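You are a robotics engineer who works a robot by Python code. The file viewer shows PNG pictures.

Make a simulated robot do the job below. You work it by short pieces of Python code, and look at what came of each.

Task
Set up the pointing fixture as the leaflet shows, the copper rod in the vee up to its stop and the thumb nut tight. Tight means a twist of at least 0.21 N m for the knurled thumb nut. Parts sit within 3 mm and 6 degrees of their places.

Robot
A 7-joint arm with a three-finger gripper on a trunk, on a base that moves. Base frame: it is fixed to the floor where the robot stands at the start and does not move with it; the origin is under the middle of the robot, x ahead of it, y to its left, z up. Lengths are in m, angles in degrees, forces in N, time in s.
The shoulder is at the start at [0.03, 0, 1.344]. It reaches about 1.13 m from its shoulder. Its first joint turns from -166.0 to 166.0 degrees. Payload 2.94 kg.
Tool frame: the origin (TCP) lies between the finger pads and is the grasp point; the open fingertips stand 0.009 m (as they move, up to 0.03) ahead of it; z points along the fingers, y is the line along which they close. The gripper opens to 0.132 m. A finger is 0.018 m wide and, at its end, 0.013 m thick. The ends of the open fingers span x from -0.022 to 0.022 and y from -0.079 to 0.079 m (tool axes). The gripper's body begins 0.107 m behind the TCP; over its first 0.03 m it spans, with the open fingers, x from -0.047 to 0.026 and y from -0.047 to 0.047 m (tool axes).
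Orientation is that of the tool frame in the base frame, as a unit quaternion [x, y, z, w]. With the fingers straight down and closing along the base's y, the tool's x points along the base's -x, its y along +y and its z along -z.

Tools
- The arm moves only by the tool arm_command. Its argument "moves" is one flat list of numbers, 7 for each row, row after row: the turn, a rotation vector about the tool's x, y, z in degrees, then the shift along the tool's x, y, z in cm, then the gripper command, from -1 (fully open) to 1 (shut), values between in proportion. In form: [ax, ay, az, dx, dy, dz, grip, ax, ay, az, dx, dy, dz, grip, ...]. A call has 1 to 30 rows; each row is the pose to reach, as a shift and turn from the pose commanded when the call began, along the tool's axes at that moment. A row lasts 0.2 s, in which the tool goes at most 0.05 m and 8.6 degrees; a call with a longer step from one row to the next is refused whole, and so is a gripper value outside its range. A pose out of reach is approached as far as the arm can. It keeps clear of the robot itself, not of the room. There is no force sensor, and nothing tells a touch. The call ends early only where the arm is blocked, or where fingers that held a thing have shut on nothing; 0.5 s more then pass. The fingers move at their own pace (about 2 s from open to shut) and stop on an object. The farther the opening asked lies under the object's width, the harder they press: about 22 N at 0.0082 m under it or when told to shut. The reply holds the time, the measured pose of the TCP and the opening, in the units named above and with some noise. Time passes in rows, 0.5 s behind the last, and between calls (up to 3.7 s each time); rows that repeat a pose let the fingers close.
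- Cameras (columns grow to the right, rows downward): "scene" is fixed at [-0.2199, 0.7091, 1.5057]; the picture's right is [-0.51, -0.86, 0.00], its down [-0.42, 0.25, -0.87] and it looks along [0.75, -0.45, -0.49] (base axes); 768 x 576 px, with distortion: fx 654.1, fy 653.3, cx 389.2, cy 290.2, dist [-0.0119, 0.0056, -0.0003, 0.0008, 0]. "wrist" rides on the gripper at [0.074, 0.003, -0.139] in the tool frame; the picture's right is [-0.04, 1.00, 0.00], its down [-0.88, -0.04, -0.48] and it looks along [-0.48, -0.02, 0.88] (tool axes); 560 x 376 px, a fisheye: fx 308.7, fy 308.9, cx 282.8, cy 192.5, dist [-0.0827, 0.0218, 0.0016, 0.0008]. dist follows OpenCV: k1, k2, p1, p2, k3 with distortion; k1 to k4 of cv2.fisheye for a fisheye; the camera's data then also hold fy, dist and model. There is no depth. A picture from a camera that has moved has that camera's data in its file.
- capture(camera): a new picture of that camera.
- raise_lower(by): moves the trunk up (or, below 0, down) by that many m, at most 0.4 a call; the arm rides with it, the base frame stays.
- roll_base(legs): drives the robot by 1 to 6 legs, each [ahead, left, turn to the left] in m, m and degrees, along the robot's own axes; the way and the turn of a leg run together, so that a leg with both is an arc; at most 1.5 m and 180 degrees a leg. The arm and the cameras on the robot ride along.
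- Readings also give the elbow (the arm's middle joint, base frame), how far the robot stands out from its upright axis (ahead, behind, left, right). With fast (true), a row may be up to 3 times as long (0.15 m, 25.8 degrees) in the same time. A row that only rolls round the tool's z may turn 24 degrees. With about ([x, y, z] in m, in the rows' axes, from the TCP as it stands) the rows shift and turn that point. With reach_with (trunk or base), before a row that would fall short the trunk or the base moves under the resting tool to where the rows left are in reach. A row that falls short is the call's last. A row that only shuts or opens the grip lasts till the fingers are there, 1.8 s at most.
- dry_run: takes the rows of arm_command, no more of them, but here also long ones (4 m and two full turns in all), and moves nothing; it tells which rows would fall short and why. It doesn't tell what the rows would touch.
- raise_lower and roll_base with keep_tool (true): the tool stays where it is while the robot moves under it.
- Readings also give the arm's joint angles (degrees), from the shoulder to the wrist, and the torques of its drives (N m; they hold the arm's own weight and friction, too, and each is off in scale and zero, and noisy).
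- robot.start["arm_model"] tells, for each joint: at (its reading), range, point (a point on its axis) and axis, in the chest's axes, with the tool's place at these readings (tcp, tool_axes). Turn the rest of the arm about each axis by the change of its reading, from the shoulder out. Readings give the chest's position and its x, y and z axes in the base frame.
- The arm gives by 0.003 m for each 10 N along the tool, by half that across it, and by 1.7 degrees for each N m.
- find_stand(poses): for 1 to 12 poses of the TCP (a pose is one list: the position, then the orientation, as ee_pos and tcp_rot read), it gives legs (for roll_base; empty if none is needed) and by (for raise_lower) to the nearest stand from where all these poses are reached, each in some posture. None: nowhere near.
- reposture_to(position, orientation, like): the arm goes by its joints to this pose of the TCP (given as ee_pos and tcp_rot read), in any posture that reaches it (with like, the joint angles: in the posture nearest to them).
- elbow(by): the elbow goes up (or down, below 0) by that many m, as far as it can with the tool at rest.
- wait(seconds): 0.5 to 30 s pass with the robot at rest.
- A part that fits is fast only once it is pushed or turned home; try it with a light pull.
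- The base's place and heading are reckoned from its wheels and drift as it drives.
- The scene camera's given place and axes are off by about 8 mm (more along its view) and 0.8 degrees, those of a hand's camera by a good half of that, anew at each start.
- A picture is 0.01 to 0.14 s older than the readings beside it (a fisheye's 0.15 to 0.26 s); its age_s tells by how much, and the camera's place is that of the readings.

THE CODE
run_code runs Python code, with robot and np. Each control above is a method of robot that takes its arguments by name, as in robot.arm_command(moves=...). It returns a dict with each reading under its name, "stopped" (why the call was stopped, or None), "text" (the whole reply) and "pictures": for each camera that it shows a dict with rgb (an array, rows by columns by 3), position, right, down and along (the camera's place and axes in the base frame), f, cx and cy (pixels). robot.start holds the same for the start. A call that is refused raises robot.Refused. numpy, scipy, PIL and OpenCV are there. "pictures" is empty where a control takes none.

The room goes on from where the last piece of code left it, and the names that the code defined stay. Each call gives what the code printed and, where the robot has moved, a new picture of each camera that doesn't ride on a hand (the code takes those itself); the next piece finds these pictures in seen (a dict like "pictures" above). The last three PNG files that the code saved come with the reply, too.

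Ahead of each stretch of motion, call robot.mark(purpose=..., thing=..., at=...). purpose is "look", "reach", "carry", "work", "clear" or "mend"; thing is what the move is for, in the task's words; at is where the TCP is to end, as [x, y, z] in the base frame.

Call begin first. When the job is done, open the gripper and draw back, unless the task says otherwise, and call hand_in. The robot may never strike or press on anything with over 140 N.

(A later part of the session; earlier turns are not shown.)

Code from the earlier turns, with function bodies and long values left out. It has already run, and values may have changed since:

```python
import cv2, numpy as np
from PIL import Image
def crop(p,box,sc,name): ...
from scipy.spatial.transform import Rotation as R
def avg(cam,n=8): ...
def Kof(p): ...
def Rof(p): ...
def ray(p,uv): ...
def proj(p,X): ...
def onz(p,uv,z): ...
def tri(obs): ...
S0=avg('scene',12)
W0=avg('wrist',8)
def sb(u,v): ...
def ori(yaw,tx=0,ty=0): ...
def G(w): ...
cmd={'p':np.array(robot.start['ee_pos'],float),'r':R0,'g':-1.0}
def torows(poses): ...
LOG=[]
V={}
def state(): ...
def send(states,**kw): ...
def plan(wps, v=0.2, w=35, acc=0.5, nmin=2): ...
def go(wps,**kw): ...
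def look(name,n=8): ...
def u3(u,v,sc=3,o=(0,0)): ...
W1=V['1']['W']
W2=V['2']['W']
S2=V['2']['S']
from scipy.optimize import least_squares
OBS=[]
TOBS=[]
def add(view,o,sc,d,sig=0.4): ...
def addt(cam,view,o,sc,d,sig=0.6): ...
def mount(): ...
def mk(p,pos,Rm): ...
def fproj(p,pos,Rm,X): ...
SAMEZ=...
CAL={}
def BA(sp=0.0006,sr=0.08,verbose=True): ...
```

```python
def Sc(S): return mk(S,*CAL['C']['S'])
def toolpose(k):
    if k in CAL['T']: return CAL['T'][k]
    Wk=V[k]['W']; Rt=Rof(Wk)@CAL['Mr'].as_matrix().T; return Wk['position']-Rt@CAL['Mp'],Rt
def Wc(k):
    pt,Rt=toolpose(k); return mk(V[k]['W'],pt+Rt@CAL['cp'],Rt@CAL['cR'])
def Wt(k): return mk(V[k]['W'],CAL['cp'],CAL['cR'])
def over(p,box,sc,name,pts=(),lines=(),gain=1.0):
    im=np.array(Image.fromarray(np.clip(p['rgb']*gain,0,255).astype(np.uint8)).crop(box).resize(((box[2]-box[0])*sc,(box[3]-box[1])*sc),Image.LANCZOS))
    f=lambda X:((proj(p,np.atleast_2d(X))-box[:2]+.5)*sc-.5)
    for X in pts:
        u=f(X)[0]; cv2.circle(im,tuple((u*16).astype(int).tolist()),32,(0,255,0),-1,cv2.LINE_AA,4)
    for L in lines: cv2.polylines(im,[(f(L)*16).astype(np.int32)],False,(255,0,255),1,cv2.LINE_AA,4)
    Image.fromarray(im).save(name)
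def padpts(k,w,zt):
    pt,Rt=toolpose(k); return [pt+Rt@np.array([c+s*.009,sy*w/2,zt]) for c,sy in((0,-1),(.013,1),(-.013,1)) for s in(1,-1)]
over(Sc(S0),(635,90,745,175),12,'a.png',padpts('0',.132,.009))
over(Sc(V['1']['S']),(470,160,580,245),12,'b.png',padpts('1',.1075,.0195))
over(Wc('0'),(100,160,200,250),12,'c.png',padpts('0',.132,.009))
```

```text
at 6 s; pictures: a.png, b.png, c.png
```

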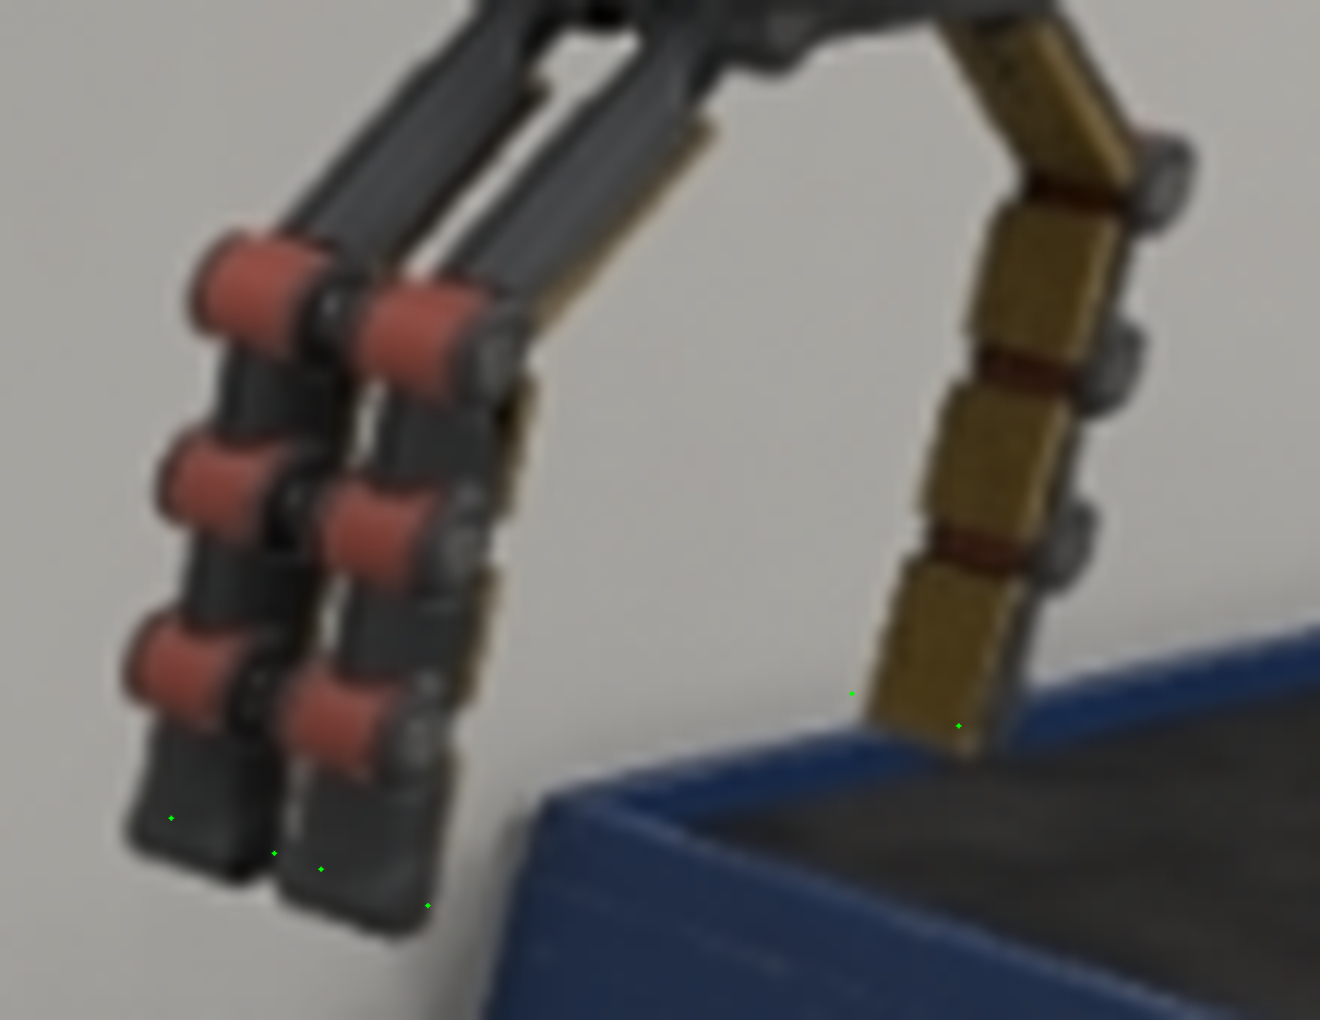

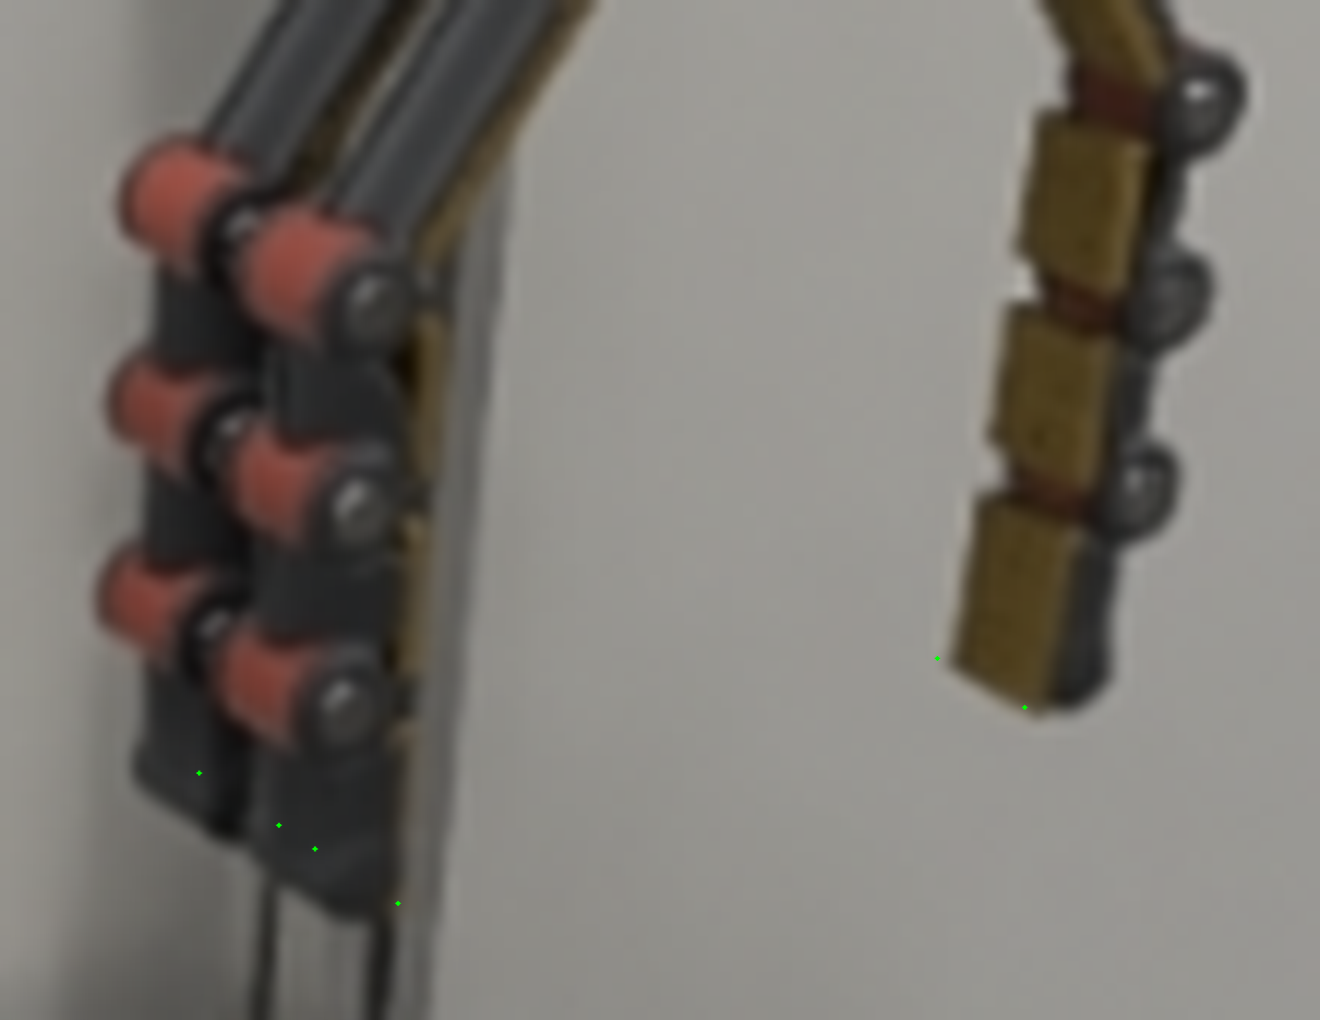

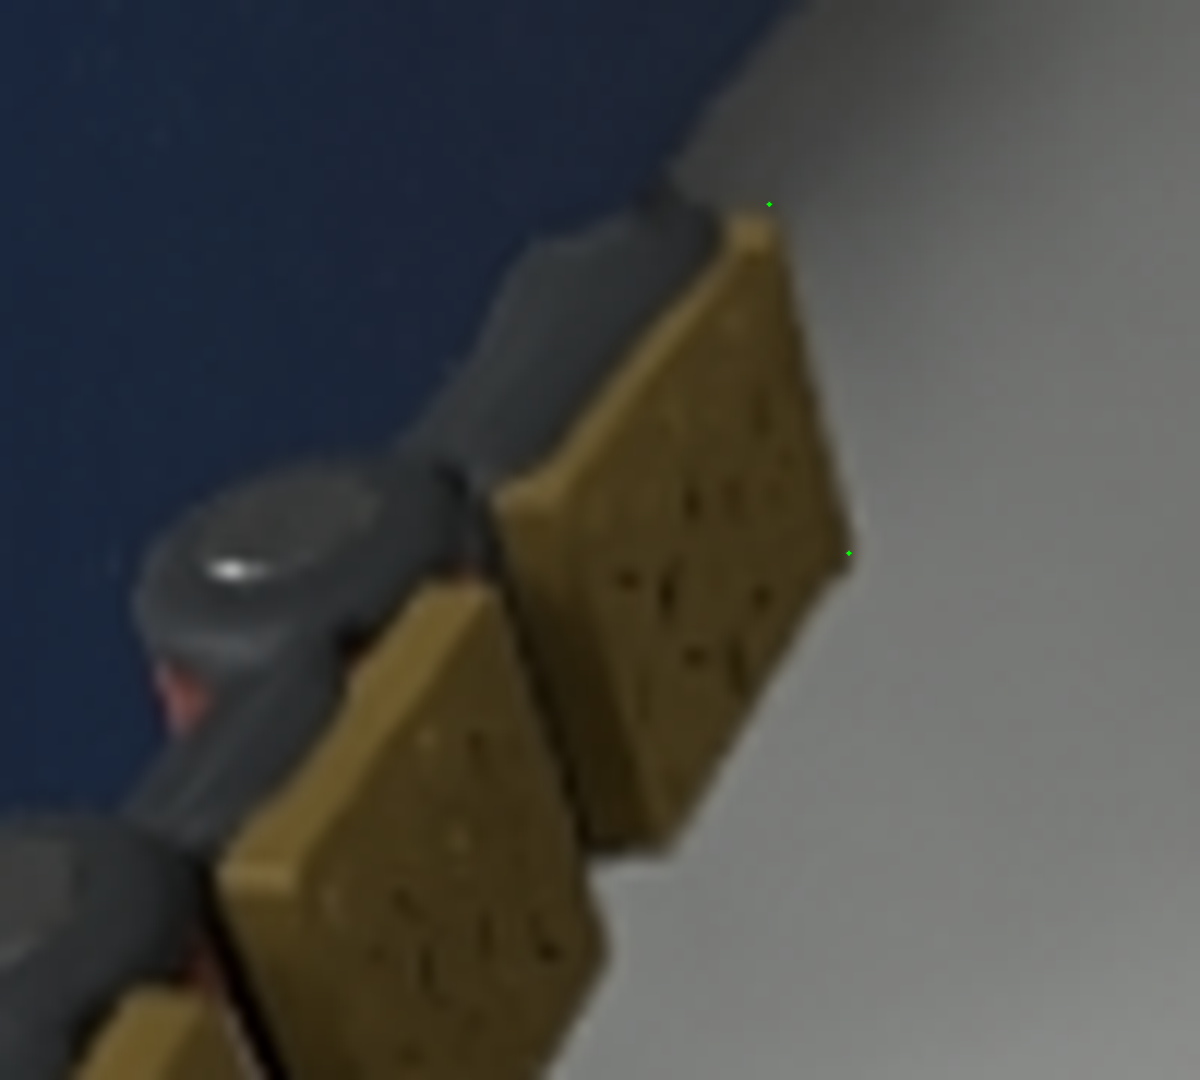

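```python
addt('S','0',(635,90),12,{('t',-1,0):(863,724),('t',1,0):(970,758)},0.5)
addt('S','1',(470,160),12,{('t',-1,0):(949,669),('t',1,0):(1037,718),('f1',1,0):(408,912)},0.5)
addt('W','0',(100,160),12,{('t',1,0):(778,213),('t',-1,0):(858,560),('t',1,1):(556,490),('t',-1,1):(670,858)})
for o in list(TOBS):
    if o[0]=='W' and o[1]=='2': TOBS.append(('W','1',o[2],o[3],1.0))
def BA(sp=0.0006,sr=0.08,verbose=True):
    Mp,Mr=mount()
    views=sorted({o[0] for o in OBS if o[0]!='S'}|{o[1] for o in TOBS}); names=sorted({o[1] for o in OBS}); tv=sorted({o[1] for o in TOBS})
    names=[n for n in names if len([o for o in OBS if o[1]==n])>1]
    P={k:(S0 if k=='S' else V[k]['W']) for k in views+['S']}; RM={k:Rof(P[k]) for k in P}
    X0=[CAL['X'][n] if n in CAL.get('X',{}) else tri([(P[o[0]],o[2]) for o in OBS if o[1]==n])[0] for n in names]
    nv=len(views); Mm=Mr.as_matrix()
    x0=np.r_[np.zeros(12+6*nv),np.ravel(X0),[0.009,0.013,0.02,0,0],np.ravel([[V[k]['r']['gripper_width'],0.02] for k in tv])]
    def un(x):
        C={'S':(S0['position']+x[:3],R.from_rotvec(x[3:6]).as_matrix()@RM['S'])}; T={}
        dR=R.from_rotvec(x[9:12]).as_matrix()
        for i,k in enumerate(views):
            e=x[12+6*i:18+6*i]; Rt=RM[k]@Mm.T; pt=P[k]['position']-Rt@Mp+e[:3]; Rt=R.from_rotvec(e[3:]).as_matrix()@Rt
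            T[k]=(pt,Rt); C[k]=(pt+Rt@(Mp+x[6:9]),Rt@dR@Mm)
        j=12+6*nv; X=dict(zip(names,x[j:j+3*len(names)].reshape(-1,3))); j+=3*len(names)
        return C,T,X,x[j:j+5],dict(zip(tv,x[j+5:].reshape(-1,2)))
    GR={k:[o for o in OBS if o[0]==k and o[1] in names] for k in P}
    def res(x,show=False):
        C,T,X,(a,c,l,tl,wo),F=un(x); out=[]
        for k,g in GR.items():
            if not g: continue
            e=fproj(P[k],*C[k],np.array([X[o[1]] for o in g]))-np.array([o[2] for o in g]); out+=list((e/np.array([[o[3]] for o in g])).ravel())
            if show:
                for o,ee in zip(g,e):
                    if np.abs(ee).max()>0.8: print('  res',k,o[1],ee.round(2))
        for cam,k,(f,sx,root),uv,sg in TOBS:
            w,zt=F[k]; q=np.array([{'t':0,'f1':c,'f2':-c}[f]+sx*a,(-1 if f=='t' else 1)*(w/2+wo+root*tl),zt-root*l]); Xw=T[k][0]+T[k][1]@q
            kk='S' if cam=='S' else k; e=fproj(P[kk],*C[kk],Xw)[0]-uv; out+=list(e/sg)
            if show and np.abs(e).max()>0.8: print('  tres',cam,k,f,sx,root,e.round(2))
        for g in SAMEZ:
            z=np.array([X[n][2] for n in g if n in X]); out+=list((z-z.mean())/0.0002)
        out+=list(x[:3]/0.008)+list(x[3:6]/np.radians(.6))+list(x[6:9]/0.004)+list(x[9:12]/np.radians(.35))
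        e=x[12:12+6*nv].reshape(-1,6); out+=list(e[:,:3].ravel()/sp)+list(e[:,3:].ravel()/np.radians(sr))
        out+=[(a-0.009)/0.0007,(c-0.013)/0.0004,wo/0.0007]
        for k in tv: out.append((F[k][0]-V[k]['r']['gripper_width'])/0.0003)
        out.append((F['0'][1]-0.009)/0.0005)
        return np.array(out)
    s=least_squares(res,x0,x_scale=0.001,loss='soft_l1',f_scale=2)
    C,T,X,geo,F=un(s.x); sd=np.sqrt(np.diag(np.linalg.inv(s.jac.T@s.jac)))
    CAL.update(C=C,T=T,X=X,F=F,Mp=Mp,Mr=Mr,cp=Mp+s.x[6:9],cR=R.from_rotvec(s.x[9:12]).as_matrix()@Mr.as_matrix())
    print('cost',s.cost,'n',len(s.fun),len(x0)); res(s.x,True)
    print('scene',s.x[:3],np.degrees(s.x[3:6]),'wrist',s.x[6:9],np.degrees(s.x[9:12]),'sd',sd[6:9],np.degrees(sd[9:12]))
    print('geo',geo,F)
    if verbose:
        for i,k in enumerate(views): print(k,s.x[12+6*i:15+6*i]*1e3,np.degrees(s.x[15+6*i:18+6*i]),'tcp-cmd',(T[k][0]-V[k]['state'][:3])*1e3)
        for i,n in enumerate(names): print(n,X[n],sd[12+6*nv+3*i:15+6*nv+3*i])
BA()
```

```text
cost 37.906611739377404 n 311 134
  res 1 vBNR [-1.08 -0.13]
  tres W 1 f1 -1 1 [0.84 0.24]
scene [-0.0105  0.0016 -0.0024] [0.3043 0.2664 0.1681] wrist [ 0.0009 -0.0028  0.0077] [-0.0917 -0.4924 -0.2047] sd [0.0004 0.0003 0.0008] [0.09   0.1286 0.0678]
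geo [0.0089 0.013  0.0241 0.0015 0.0003] {'0': array([0.132 , 0.0089]), '1': array([0.1072, 0.0195]), '2': array([0.1072, 0.0196])}
0 [-0.4385 -0.2015 -0.3977] [ 0.0143  0.0175 -0.0894] tcp-cmd [-1.5201  0.1514  0.0674]
1 [0.4612 0.8072 0.0999] [ 0.0776 -0.0227  0.0059] tcp-cmd [-1.9951  0.317   2.0276]
2 [ 0.0309 -0.5237  0.3003] [-0.1725  0.0294  0.2562] tcp-cmd [-0.794   0.2713  2.412 ]
bFL [0.6137 0.0802 0.8647] [0.0008 0.0007 0.001 ]
bFR [ 0.5993 -0.0977  0.8648] [0.0009 0.0009 0.001 ]
bNL [0.3562 0.1004 0.8648] [0.0008 0.0008 0.001 ]
bNR [ 0.3415 -0.0775  0.8648] [0.0008 0.0007 0.001 ]
boltR [0.4238 0.1523 0.8664] [0.0008 0.0008 0.0012]
h1 [0.4332 0.1745 0.8863] [0.0008 0.0008 0.001 ]
h2 [0.4653 0.1728 0.8863] [0.0008 0.0008 0.001 ]
leaf [0.623  0.3249 0.866 ] [0.001  0.0016 0.0024]
nut [0.6562 0.0206 0.8752] [0.0009 0.0009 0.0013]
peg [ 0.5128 -0.0569  0.8793] [0.0008 0.0007 0.001 ]
pin1 [0.4073 0.2908 0.8876] [0.0009 0.001  0.0011]
pin2 [0.4052 0.2388 0.8876] [0.0008 0.0009 0.0011]
pinS [0.4095 0.3453 0.8929] [0.001  0.0011 0.0013]
plBL [0.4933 0.3607 0.8752] [0.001  0.0011 0.0011]
plFL [0.3782 0.3654 0.8753] [0.001  0.0011 0.0011]
plFR [0.3701 0.1675 0.8752] [0.0008 0.0008 0.0011]
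plFRb [0.3698 0.1675 0.8596] [0.0008 0.0008 0.0011]
post [0.4721 0.2623 0.9146] [0.0009 0.0009 0.0012]
red [ 0.675  -0.05    0.8891] [0.001  0.001  0.0013]
rodL [0.5828 0.0627 0.8812] [0.0007 0.0007 0.001 ]
rodR [ 0.5712 -0.077   0.8813] [0.0009 0.0011 0.001 ]
sN1 [0.5076 0.1804 0.8863] [0.0008 0.0008 0.001 ]
sN2 [0.5062 0.1608 0.8863] [0.0008 0.0008 0.001 ]
stud [0.44   0.2637 0.9327] [0.0008 0.0009 0.0011]
vBNL [0.6718 0.2367 0.8596] [0.0008 0.0008 0.0011]
vBNR [0.641  0.163  0.8596] [0.0008 0.0007 0.0011]
vTFL [0.7069 0.2216 0.8885] [0.0009 0.0008 0.0011]
vTFR [0.6753 0.1482 0.8885] [0.0008 0.0007 0.0011]
vTNL [0.6714 0.2363 0.8884] [0.0008 0.0008 0.0011]
vTNR [0.6408 0.1629 0.8885] [0.0007 0.0007 0.0011]
washer [0.3567 0.0688 0.8702] [0.0008 0.0008 0.0011]
at 6 s; pictures: none, as the robot has not moved
```

```python
def ztip(w): return 0.03-0.065+np.sqrt(0.065**2-(w/2-0.0182)**2)
off=np.array([-0.0012,0.0003,0.0022]); cmd['p']=cmd['p']+off
for k in V: V[k]['state'][:3]+=off
def gripto(st,g,n=1):
    s=(st[-1] if len(st) else state()).copy(); s[6]=g; return list(st)+[s]*n
robot.mark(purpose='reach',thing='vee block',at=[0.6736,0.1922,0.895])
st=plan([dict(p=[0.6736,0.1922,0.935],yaw=-23),dict(p=[0.6736,0.1922,0.895],g=G(0.098))],v=0.1)
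r=send(gripto(st,1.0))
W,S=look('3'); crop(W,(0,0,560,376),3,'a.png'); crop(S,(330,230,440,330),10,'b.png')
```

```text
rows 9 t 9.0 stopped None pos [0.6723, 0.1921, 0.8955] err mm [-1.3 -0.1  0.5] rot err [-0.22  0.05 -0.18] w 0.0802
  q [-16.7, 51.5, 25.8, 69.5, -0.3, 33.0, 40.1] tau [3.67, -34.32, -21.5, -7.57, -0.01, -0.94, -0.46] chest [0.009, 0.0042, 1.3423]
at 9 s; pictures: scene, a.png, b.png
```

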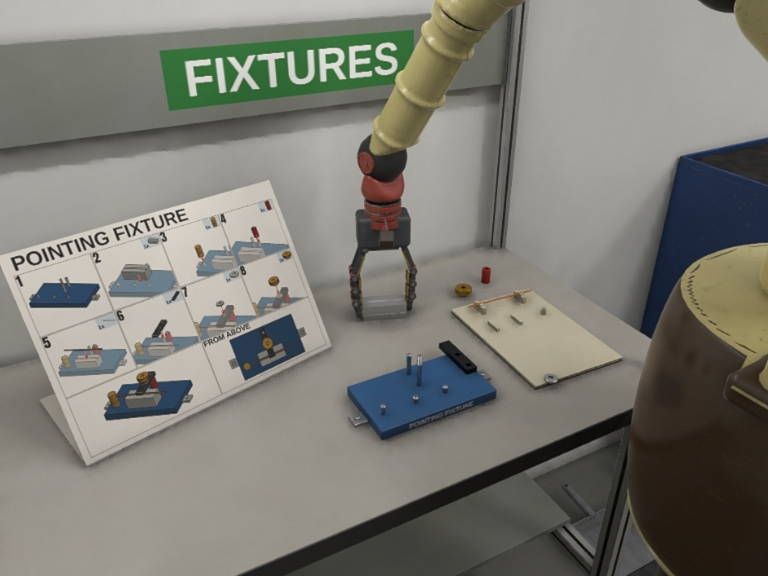

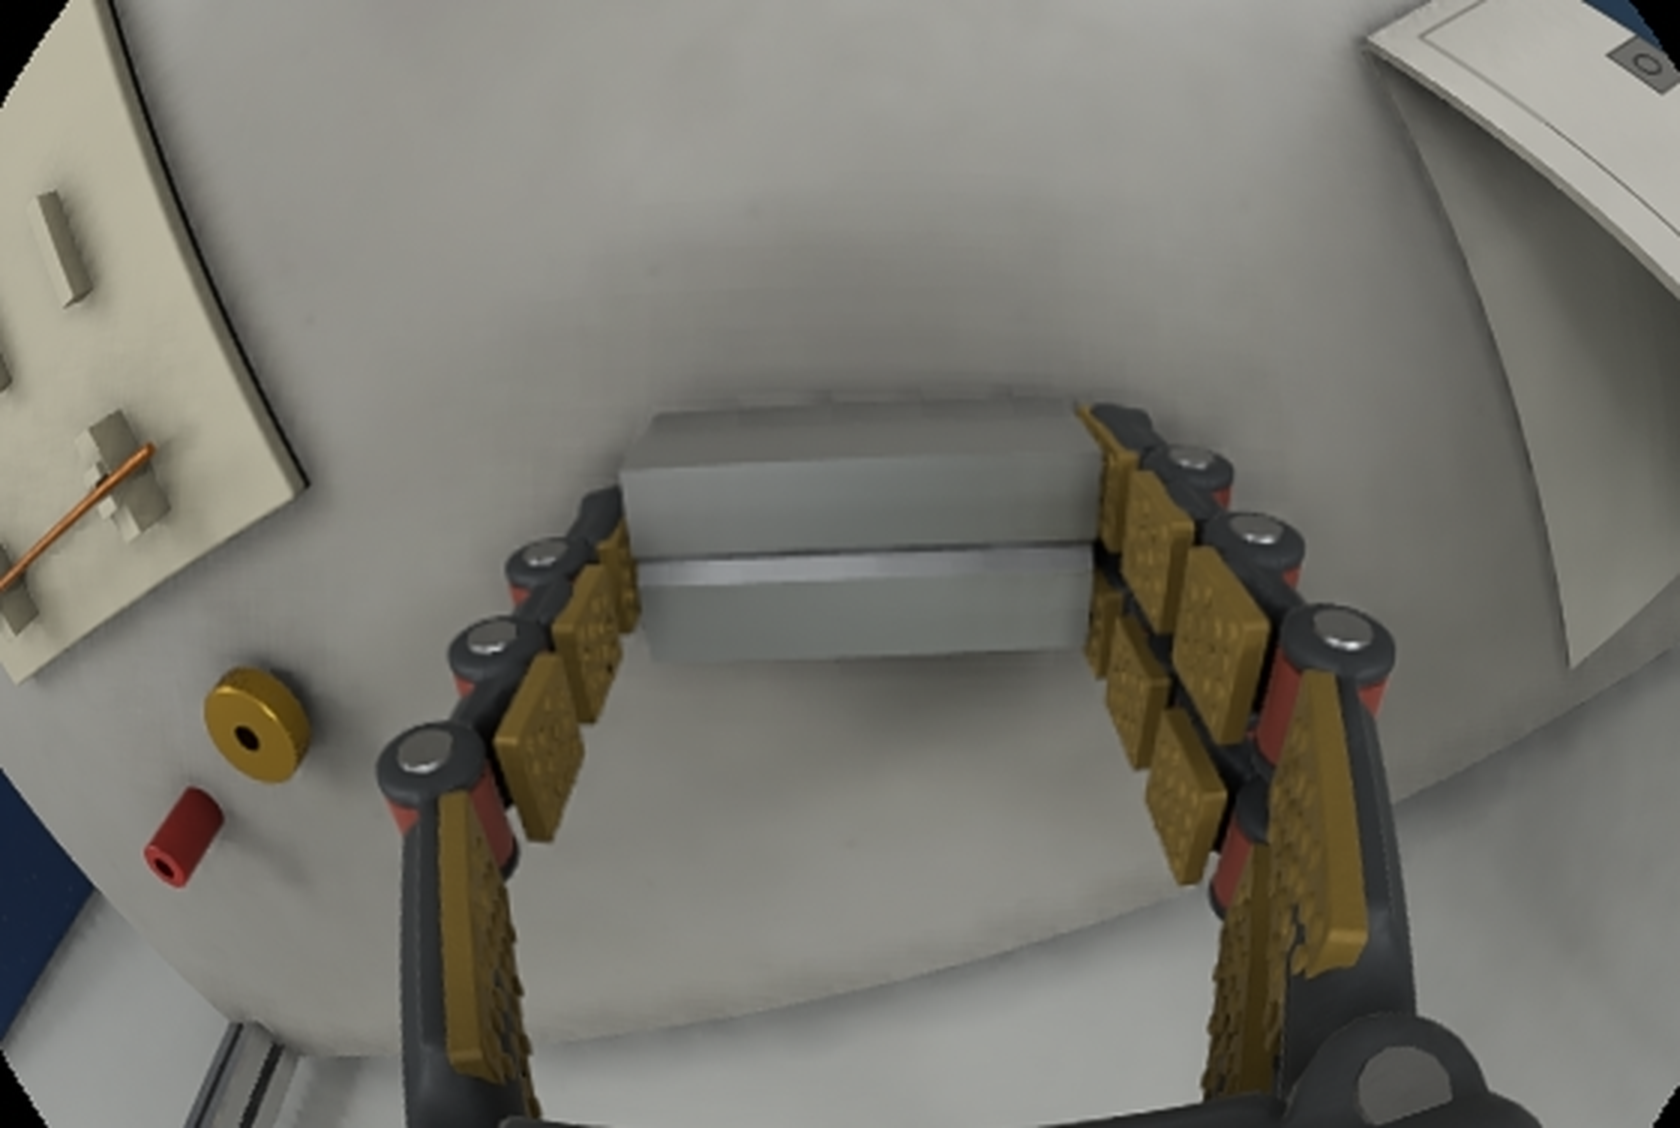

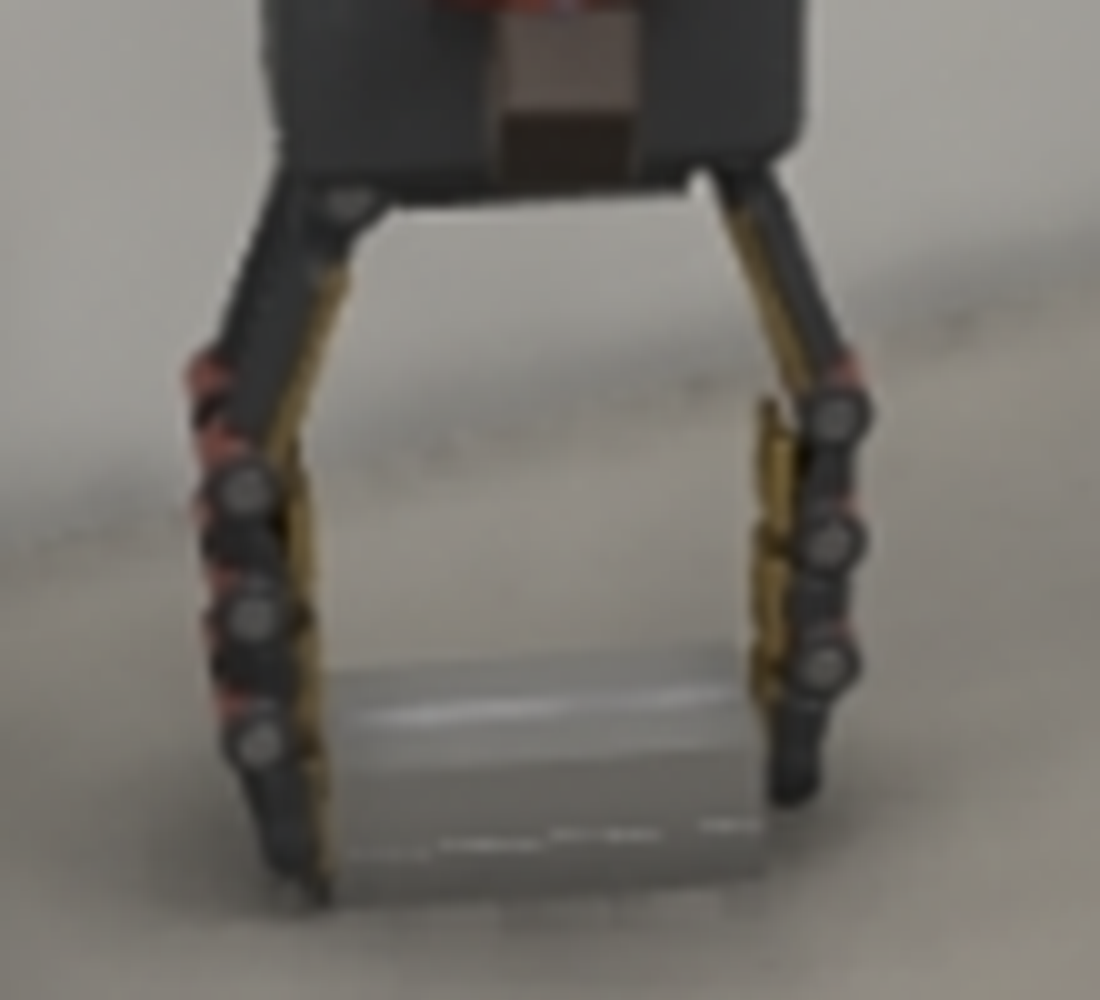

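```python
robot.mark(purpose='carry',thing='vee block',at=[0.4063,0.2648,0.911])
r=go([dict(dp=[-0.002,0,0.03]),dict(p=[0.56,0.228,1.0],yaw=-12),dict(p=[0.418,0.2643,0.992],yaw=-2.4)],v=0.18)
W,S=look('4'); crop(W,(0,0,560,376),3,'a.png'); crop(W,(160,30,420,230),6,'b.png'); crop(S,(340,280,510,445),7,'c.png')
```

```text
rows 12 t 10.9 stopped stopped in row 6: the held thing left the tool; the commanded pose is now the measured one pos [0.5937, 0.2181, 0.99] err mm [175.7 -46.2  -2. ] rot err [ -0.11   0.   -12.77] w 0.0219
  q [-21.1, 34.3, 29.1, 84.7, -0.1, 31.6, 36.3] tau [3.58, -28.54, -20.9, -7.6, -0.3, -0.58, -0.22] chest [0.0083, 0.0033, 1.3426]
at 11 s; pictures: scene, a.png, b.png, c.png
```

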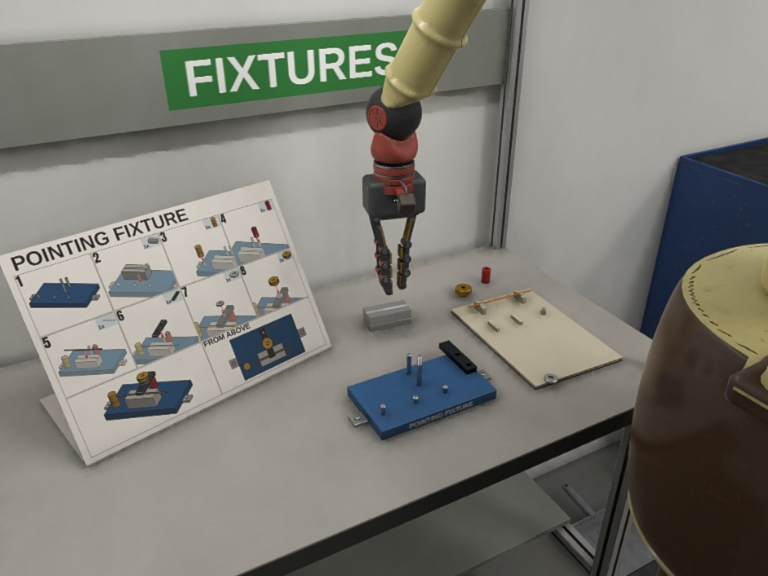

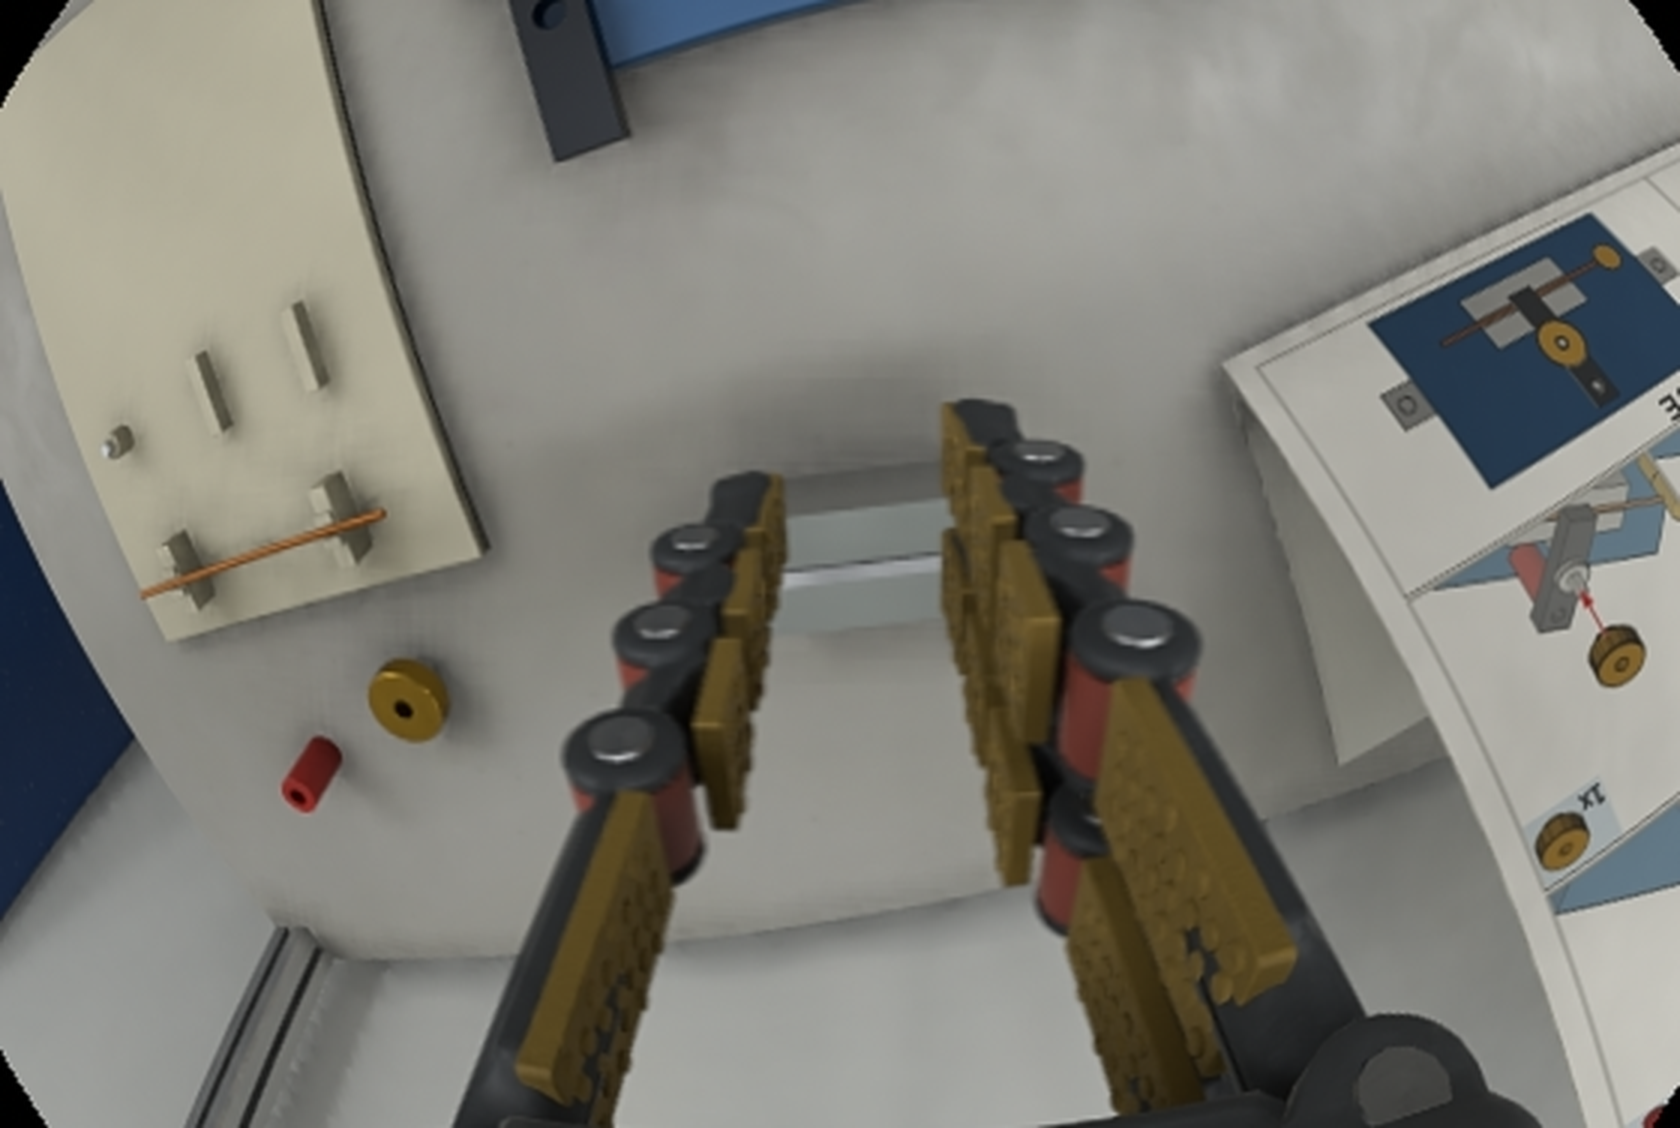

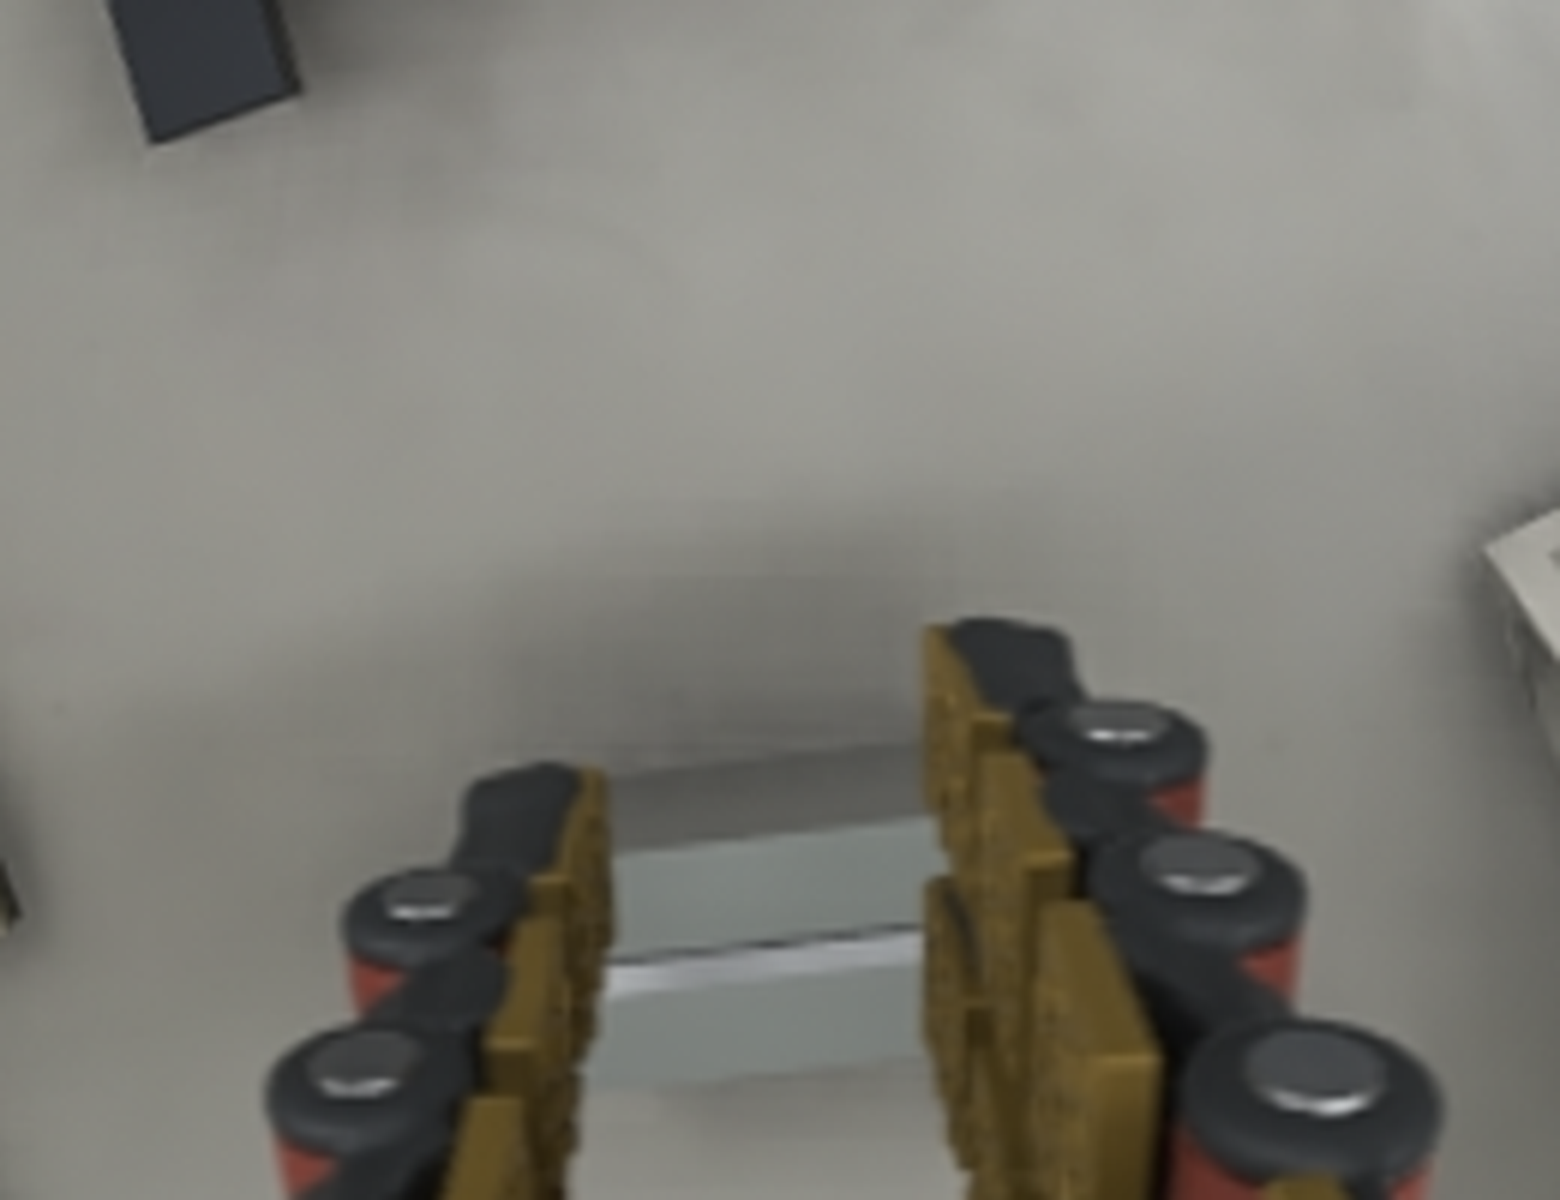

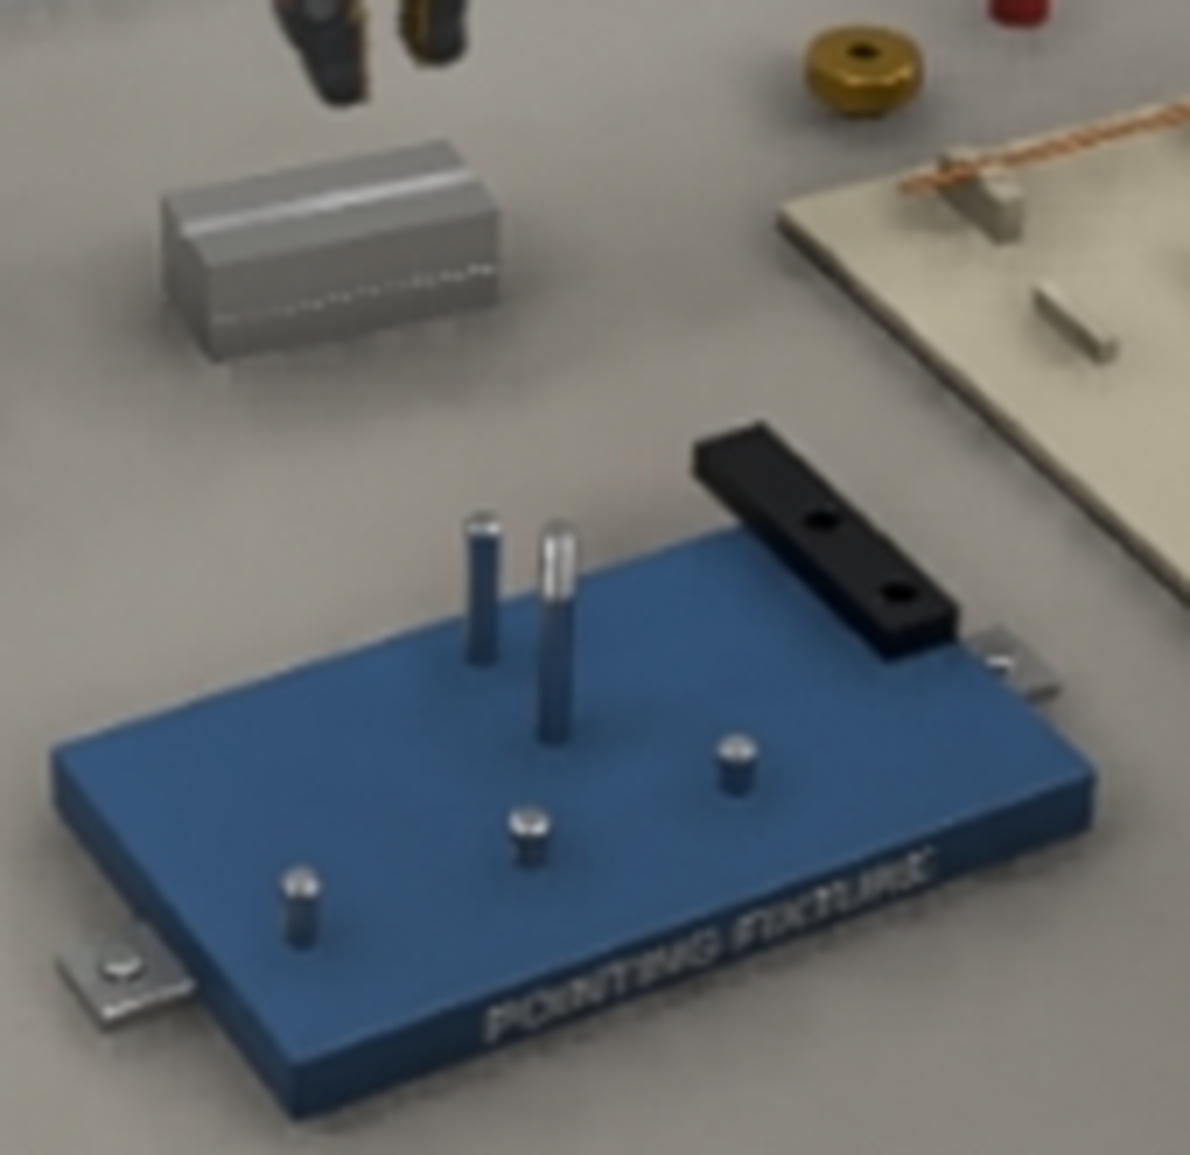

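```python
def resync(r):
    rr=R.from_quat(r['tcp_rot']); xa=rr.apply([-1,0,0]); yaw=np.degrees(np.arctan2(xa[1],xa[0]))
    yaw+=360*round((cmd['yaw']-yaw)/360)
    t=(ori(yaw).inv()*rr).as_rotvec(degrees=True)
    cmd.update(p=np.array(r['ee_pos'],float),r=rr,yaw=yaw,tx=t[0],ty=t[1])
print(r['text']); resync(r); V['4']['state']=state(); print(state(), toolpose('4')[0])
def onx(p,uv,x):
    d=ray(p,uv); return p['position']+d*(x-p['position'][0])/d[0]
J={'2':([(1283,478),(1362,551),(1460,653)],[(455,577),(392,664),(315,780)]),'3':([(1193,459),(1255,528),(1342,630)],[(542,553),(491,636),(423,748)]),'4':([(1040,452),(1077,521),(1136,624)],[(693,538),(657,622),(622,740)])}
for k,(a,b) in J.items():
    print(k,[(onx(Wt(k),u3(*u),0.0235)*1e3).round(1)[1:] for u in a],[(onx(Wt(k),u3(*u),0.0105)*1e3).round(1)[1:] for u in b])
S4=Sc(V['4']['S'])
c=[onz(S4,u3(u,v,7,(340,280)),0.8885) for u,v in[(162,195),(446,141),(499,207),(211,265)]]
print(np.array(c),np.mean(c,0)); d=c[0]+c[3]-c[1]-c[2]; print(-np.degrees(np.arctan2(d[0],d[1])))
for s_,l in LOG: print(l['time'],l['gripper_width'],l['joint torques'])
crop(V['3']['W'],(160,120,440,260),5,'a.png')
```

```text
time: 10.9
ee_pos: [0.5937, 0.2181, 0.99]
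tcp_rot: [0.132, 0.991, -0.001, 0.0]
gripper_width: 0.0219
joint angles: [-21.1, 34.3, 29.1, 84.7, -0.1, 31.6, 36.3]
joint torques: [3.58, -28.54, -20.9, -7.6, -0.3, -0.58, -0.22]
elbow: [0.3518, 0.1225, 1.5892]
joints allow a turn about the tool's z of: [130.0, -200.0]
trunk travel left (down, up): [-0.407, 0.133]
robot x, y, heading: [-0.0021, 0.0005, 0.1]
stands out: [0.658, 0.27, 0.278, 0.27]
chest position: [0.0083, 0.0033, 1.3426]
chest axes: [[1.0, 0.0, -0.0052], [-0.0001, 1.0, -0.0027], [0.0052, 0.0027, 1.0]]
stopped in row 6: the held thing left the tool; the commanded pose is now the measured one
[  0.5937   0.2181   0.99   -15.1741   0.1136  -0.0151   1.    ] [0.5939 0.2176 0.9887]
2 [array([ 64.9, -11.4]), array([ 66.3, -36. ]), array([ 67.4, -61.2])] [array([-66.3, -10.1]), array([-66.9, -35.5]), array([-67.3, -61. ])]
3 [array([51.9, -3.8]), array([ 52.4, -28.6]), array([ 53.2, -54.6])] [array([-52.8,  -3. ]), array([-53.1, -28.3]), array([-54. , -53.8])]
4 [array([27.4, -0.5]), array([ 27.6, -25.4]), array([ 28.5, -50.9])] [array([-27.6,   0.1]), array([-28.8, -25.6]), array([-28.5, -51.4])]
[[0.6694 0.2366 0.8885]
 [0.6552 0.1588 0.8885]
 [0.6196 0.1647 0.8885]
 [0.633  0.2423 0.8885]] [0.6443 0.2006 0.8885]
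-10.053358469361369
3.6 0.1072 [3.26, -17.3, -17.41, -7.27, -0.25, -0.58, -0.3]
6.0 0.1072 [2.97, -30.95, -21.18, -8.56, -0.24, -0.7, -0.21]
9.0 0.0802 [3.67, -34.32, -21.5, -7.57, -0.01, -0.94, -0.46]
10.9 0.0219 [3.58, -28.54, -20.9, -7.6, -0.3, -0.58, -0.22]
at 11 s; pictures: a.png
```

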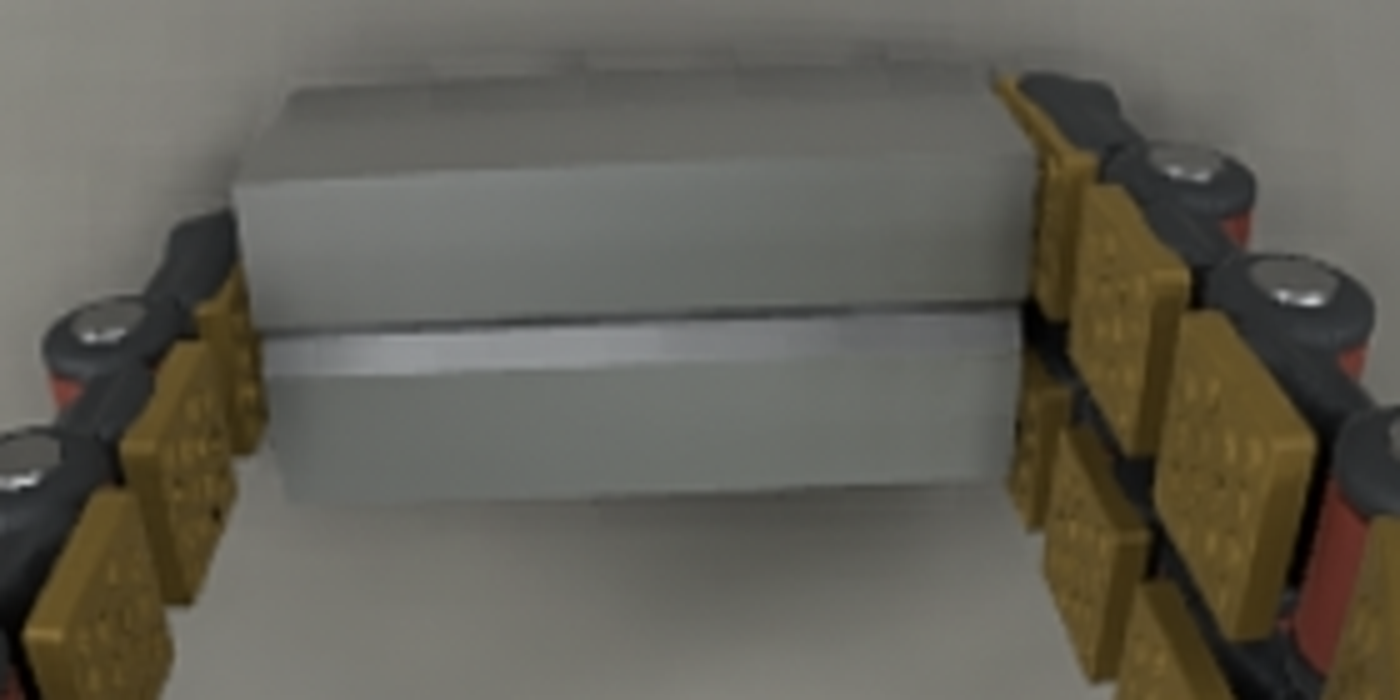

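```python
robot.mark(purpose='mend',thing='vee block',at=[0.6443,0.2006,0.89])
cmd['g']=G(0.102)
r=go([dict(p=[0.635,0.204,0.965],yaw=-11,tx=0,ty=0),dict(p=[0.6443,0.2006,0.935],yaw=-10)],v=0.07)
W,S=look('5'); crop(W,(0,0,560,376),3,'a.png'); crop(W,(180,100,400,230),7,'b.png'); crop(S,(340,270,440,345),12,'c.png')
print(toolpose('5')[0]-cmd['p'])
```

```text
rows 9 t 13.3 stopped None pos [0.6448, 0.2009, 0.934] err mm [ 0.5  0.3 -1. ] rot err [-0.12 -0.1  -0.1 ] w 0.102
  q [-17.9, 44.2, 27.7, 75.6, 0.0, 32.1, 28.0] tau [3.58, -30.78, -21.49, -8.15, -0.22, -0.53, -0.23] chest [0.0079, 0.0025, 1.3418]
[-0.0002 -0.0005  0.0007]
at 13 s; pictures: scene, a.png, b.png, c.png
```

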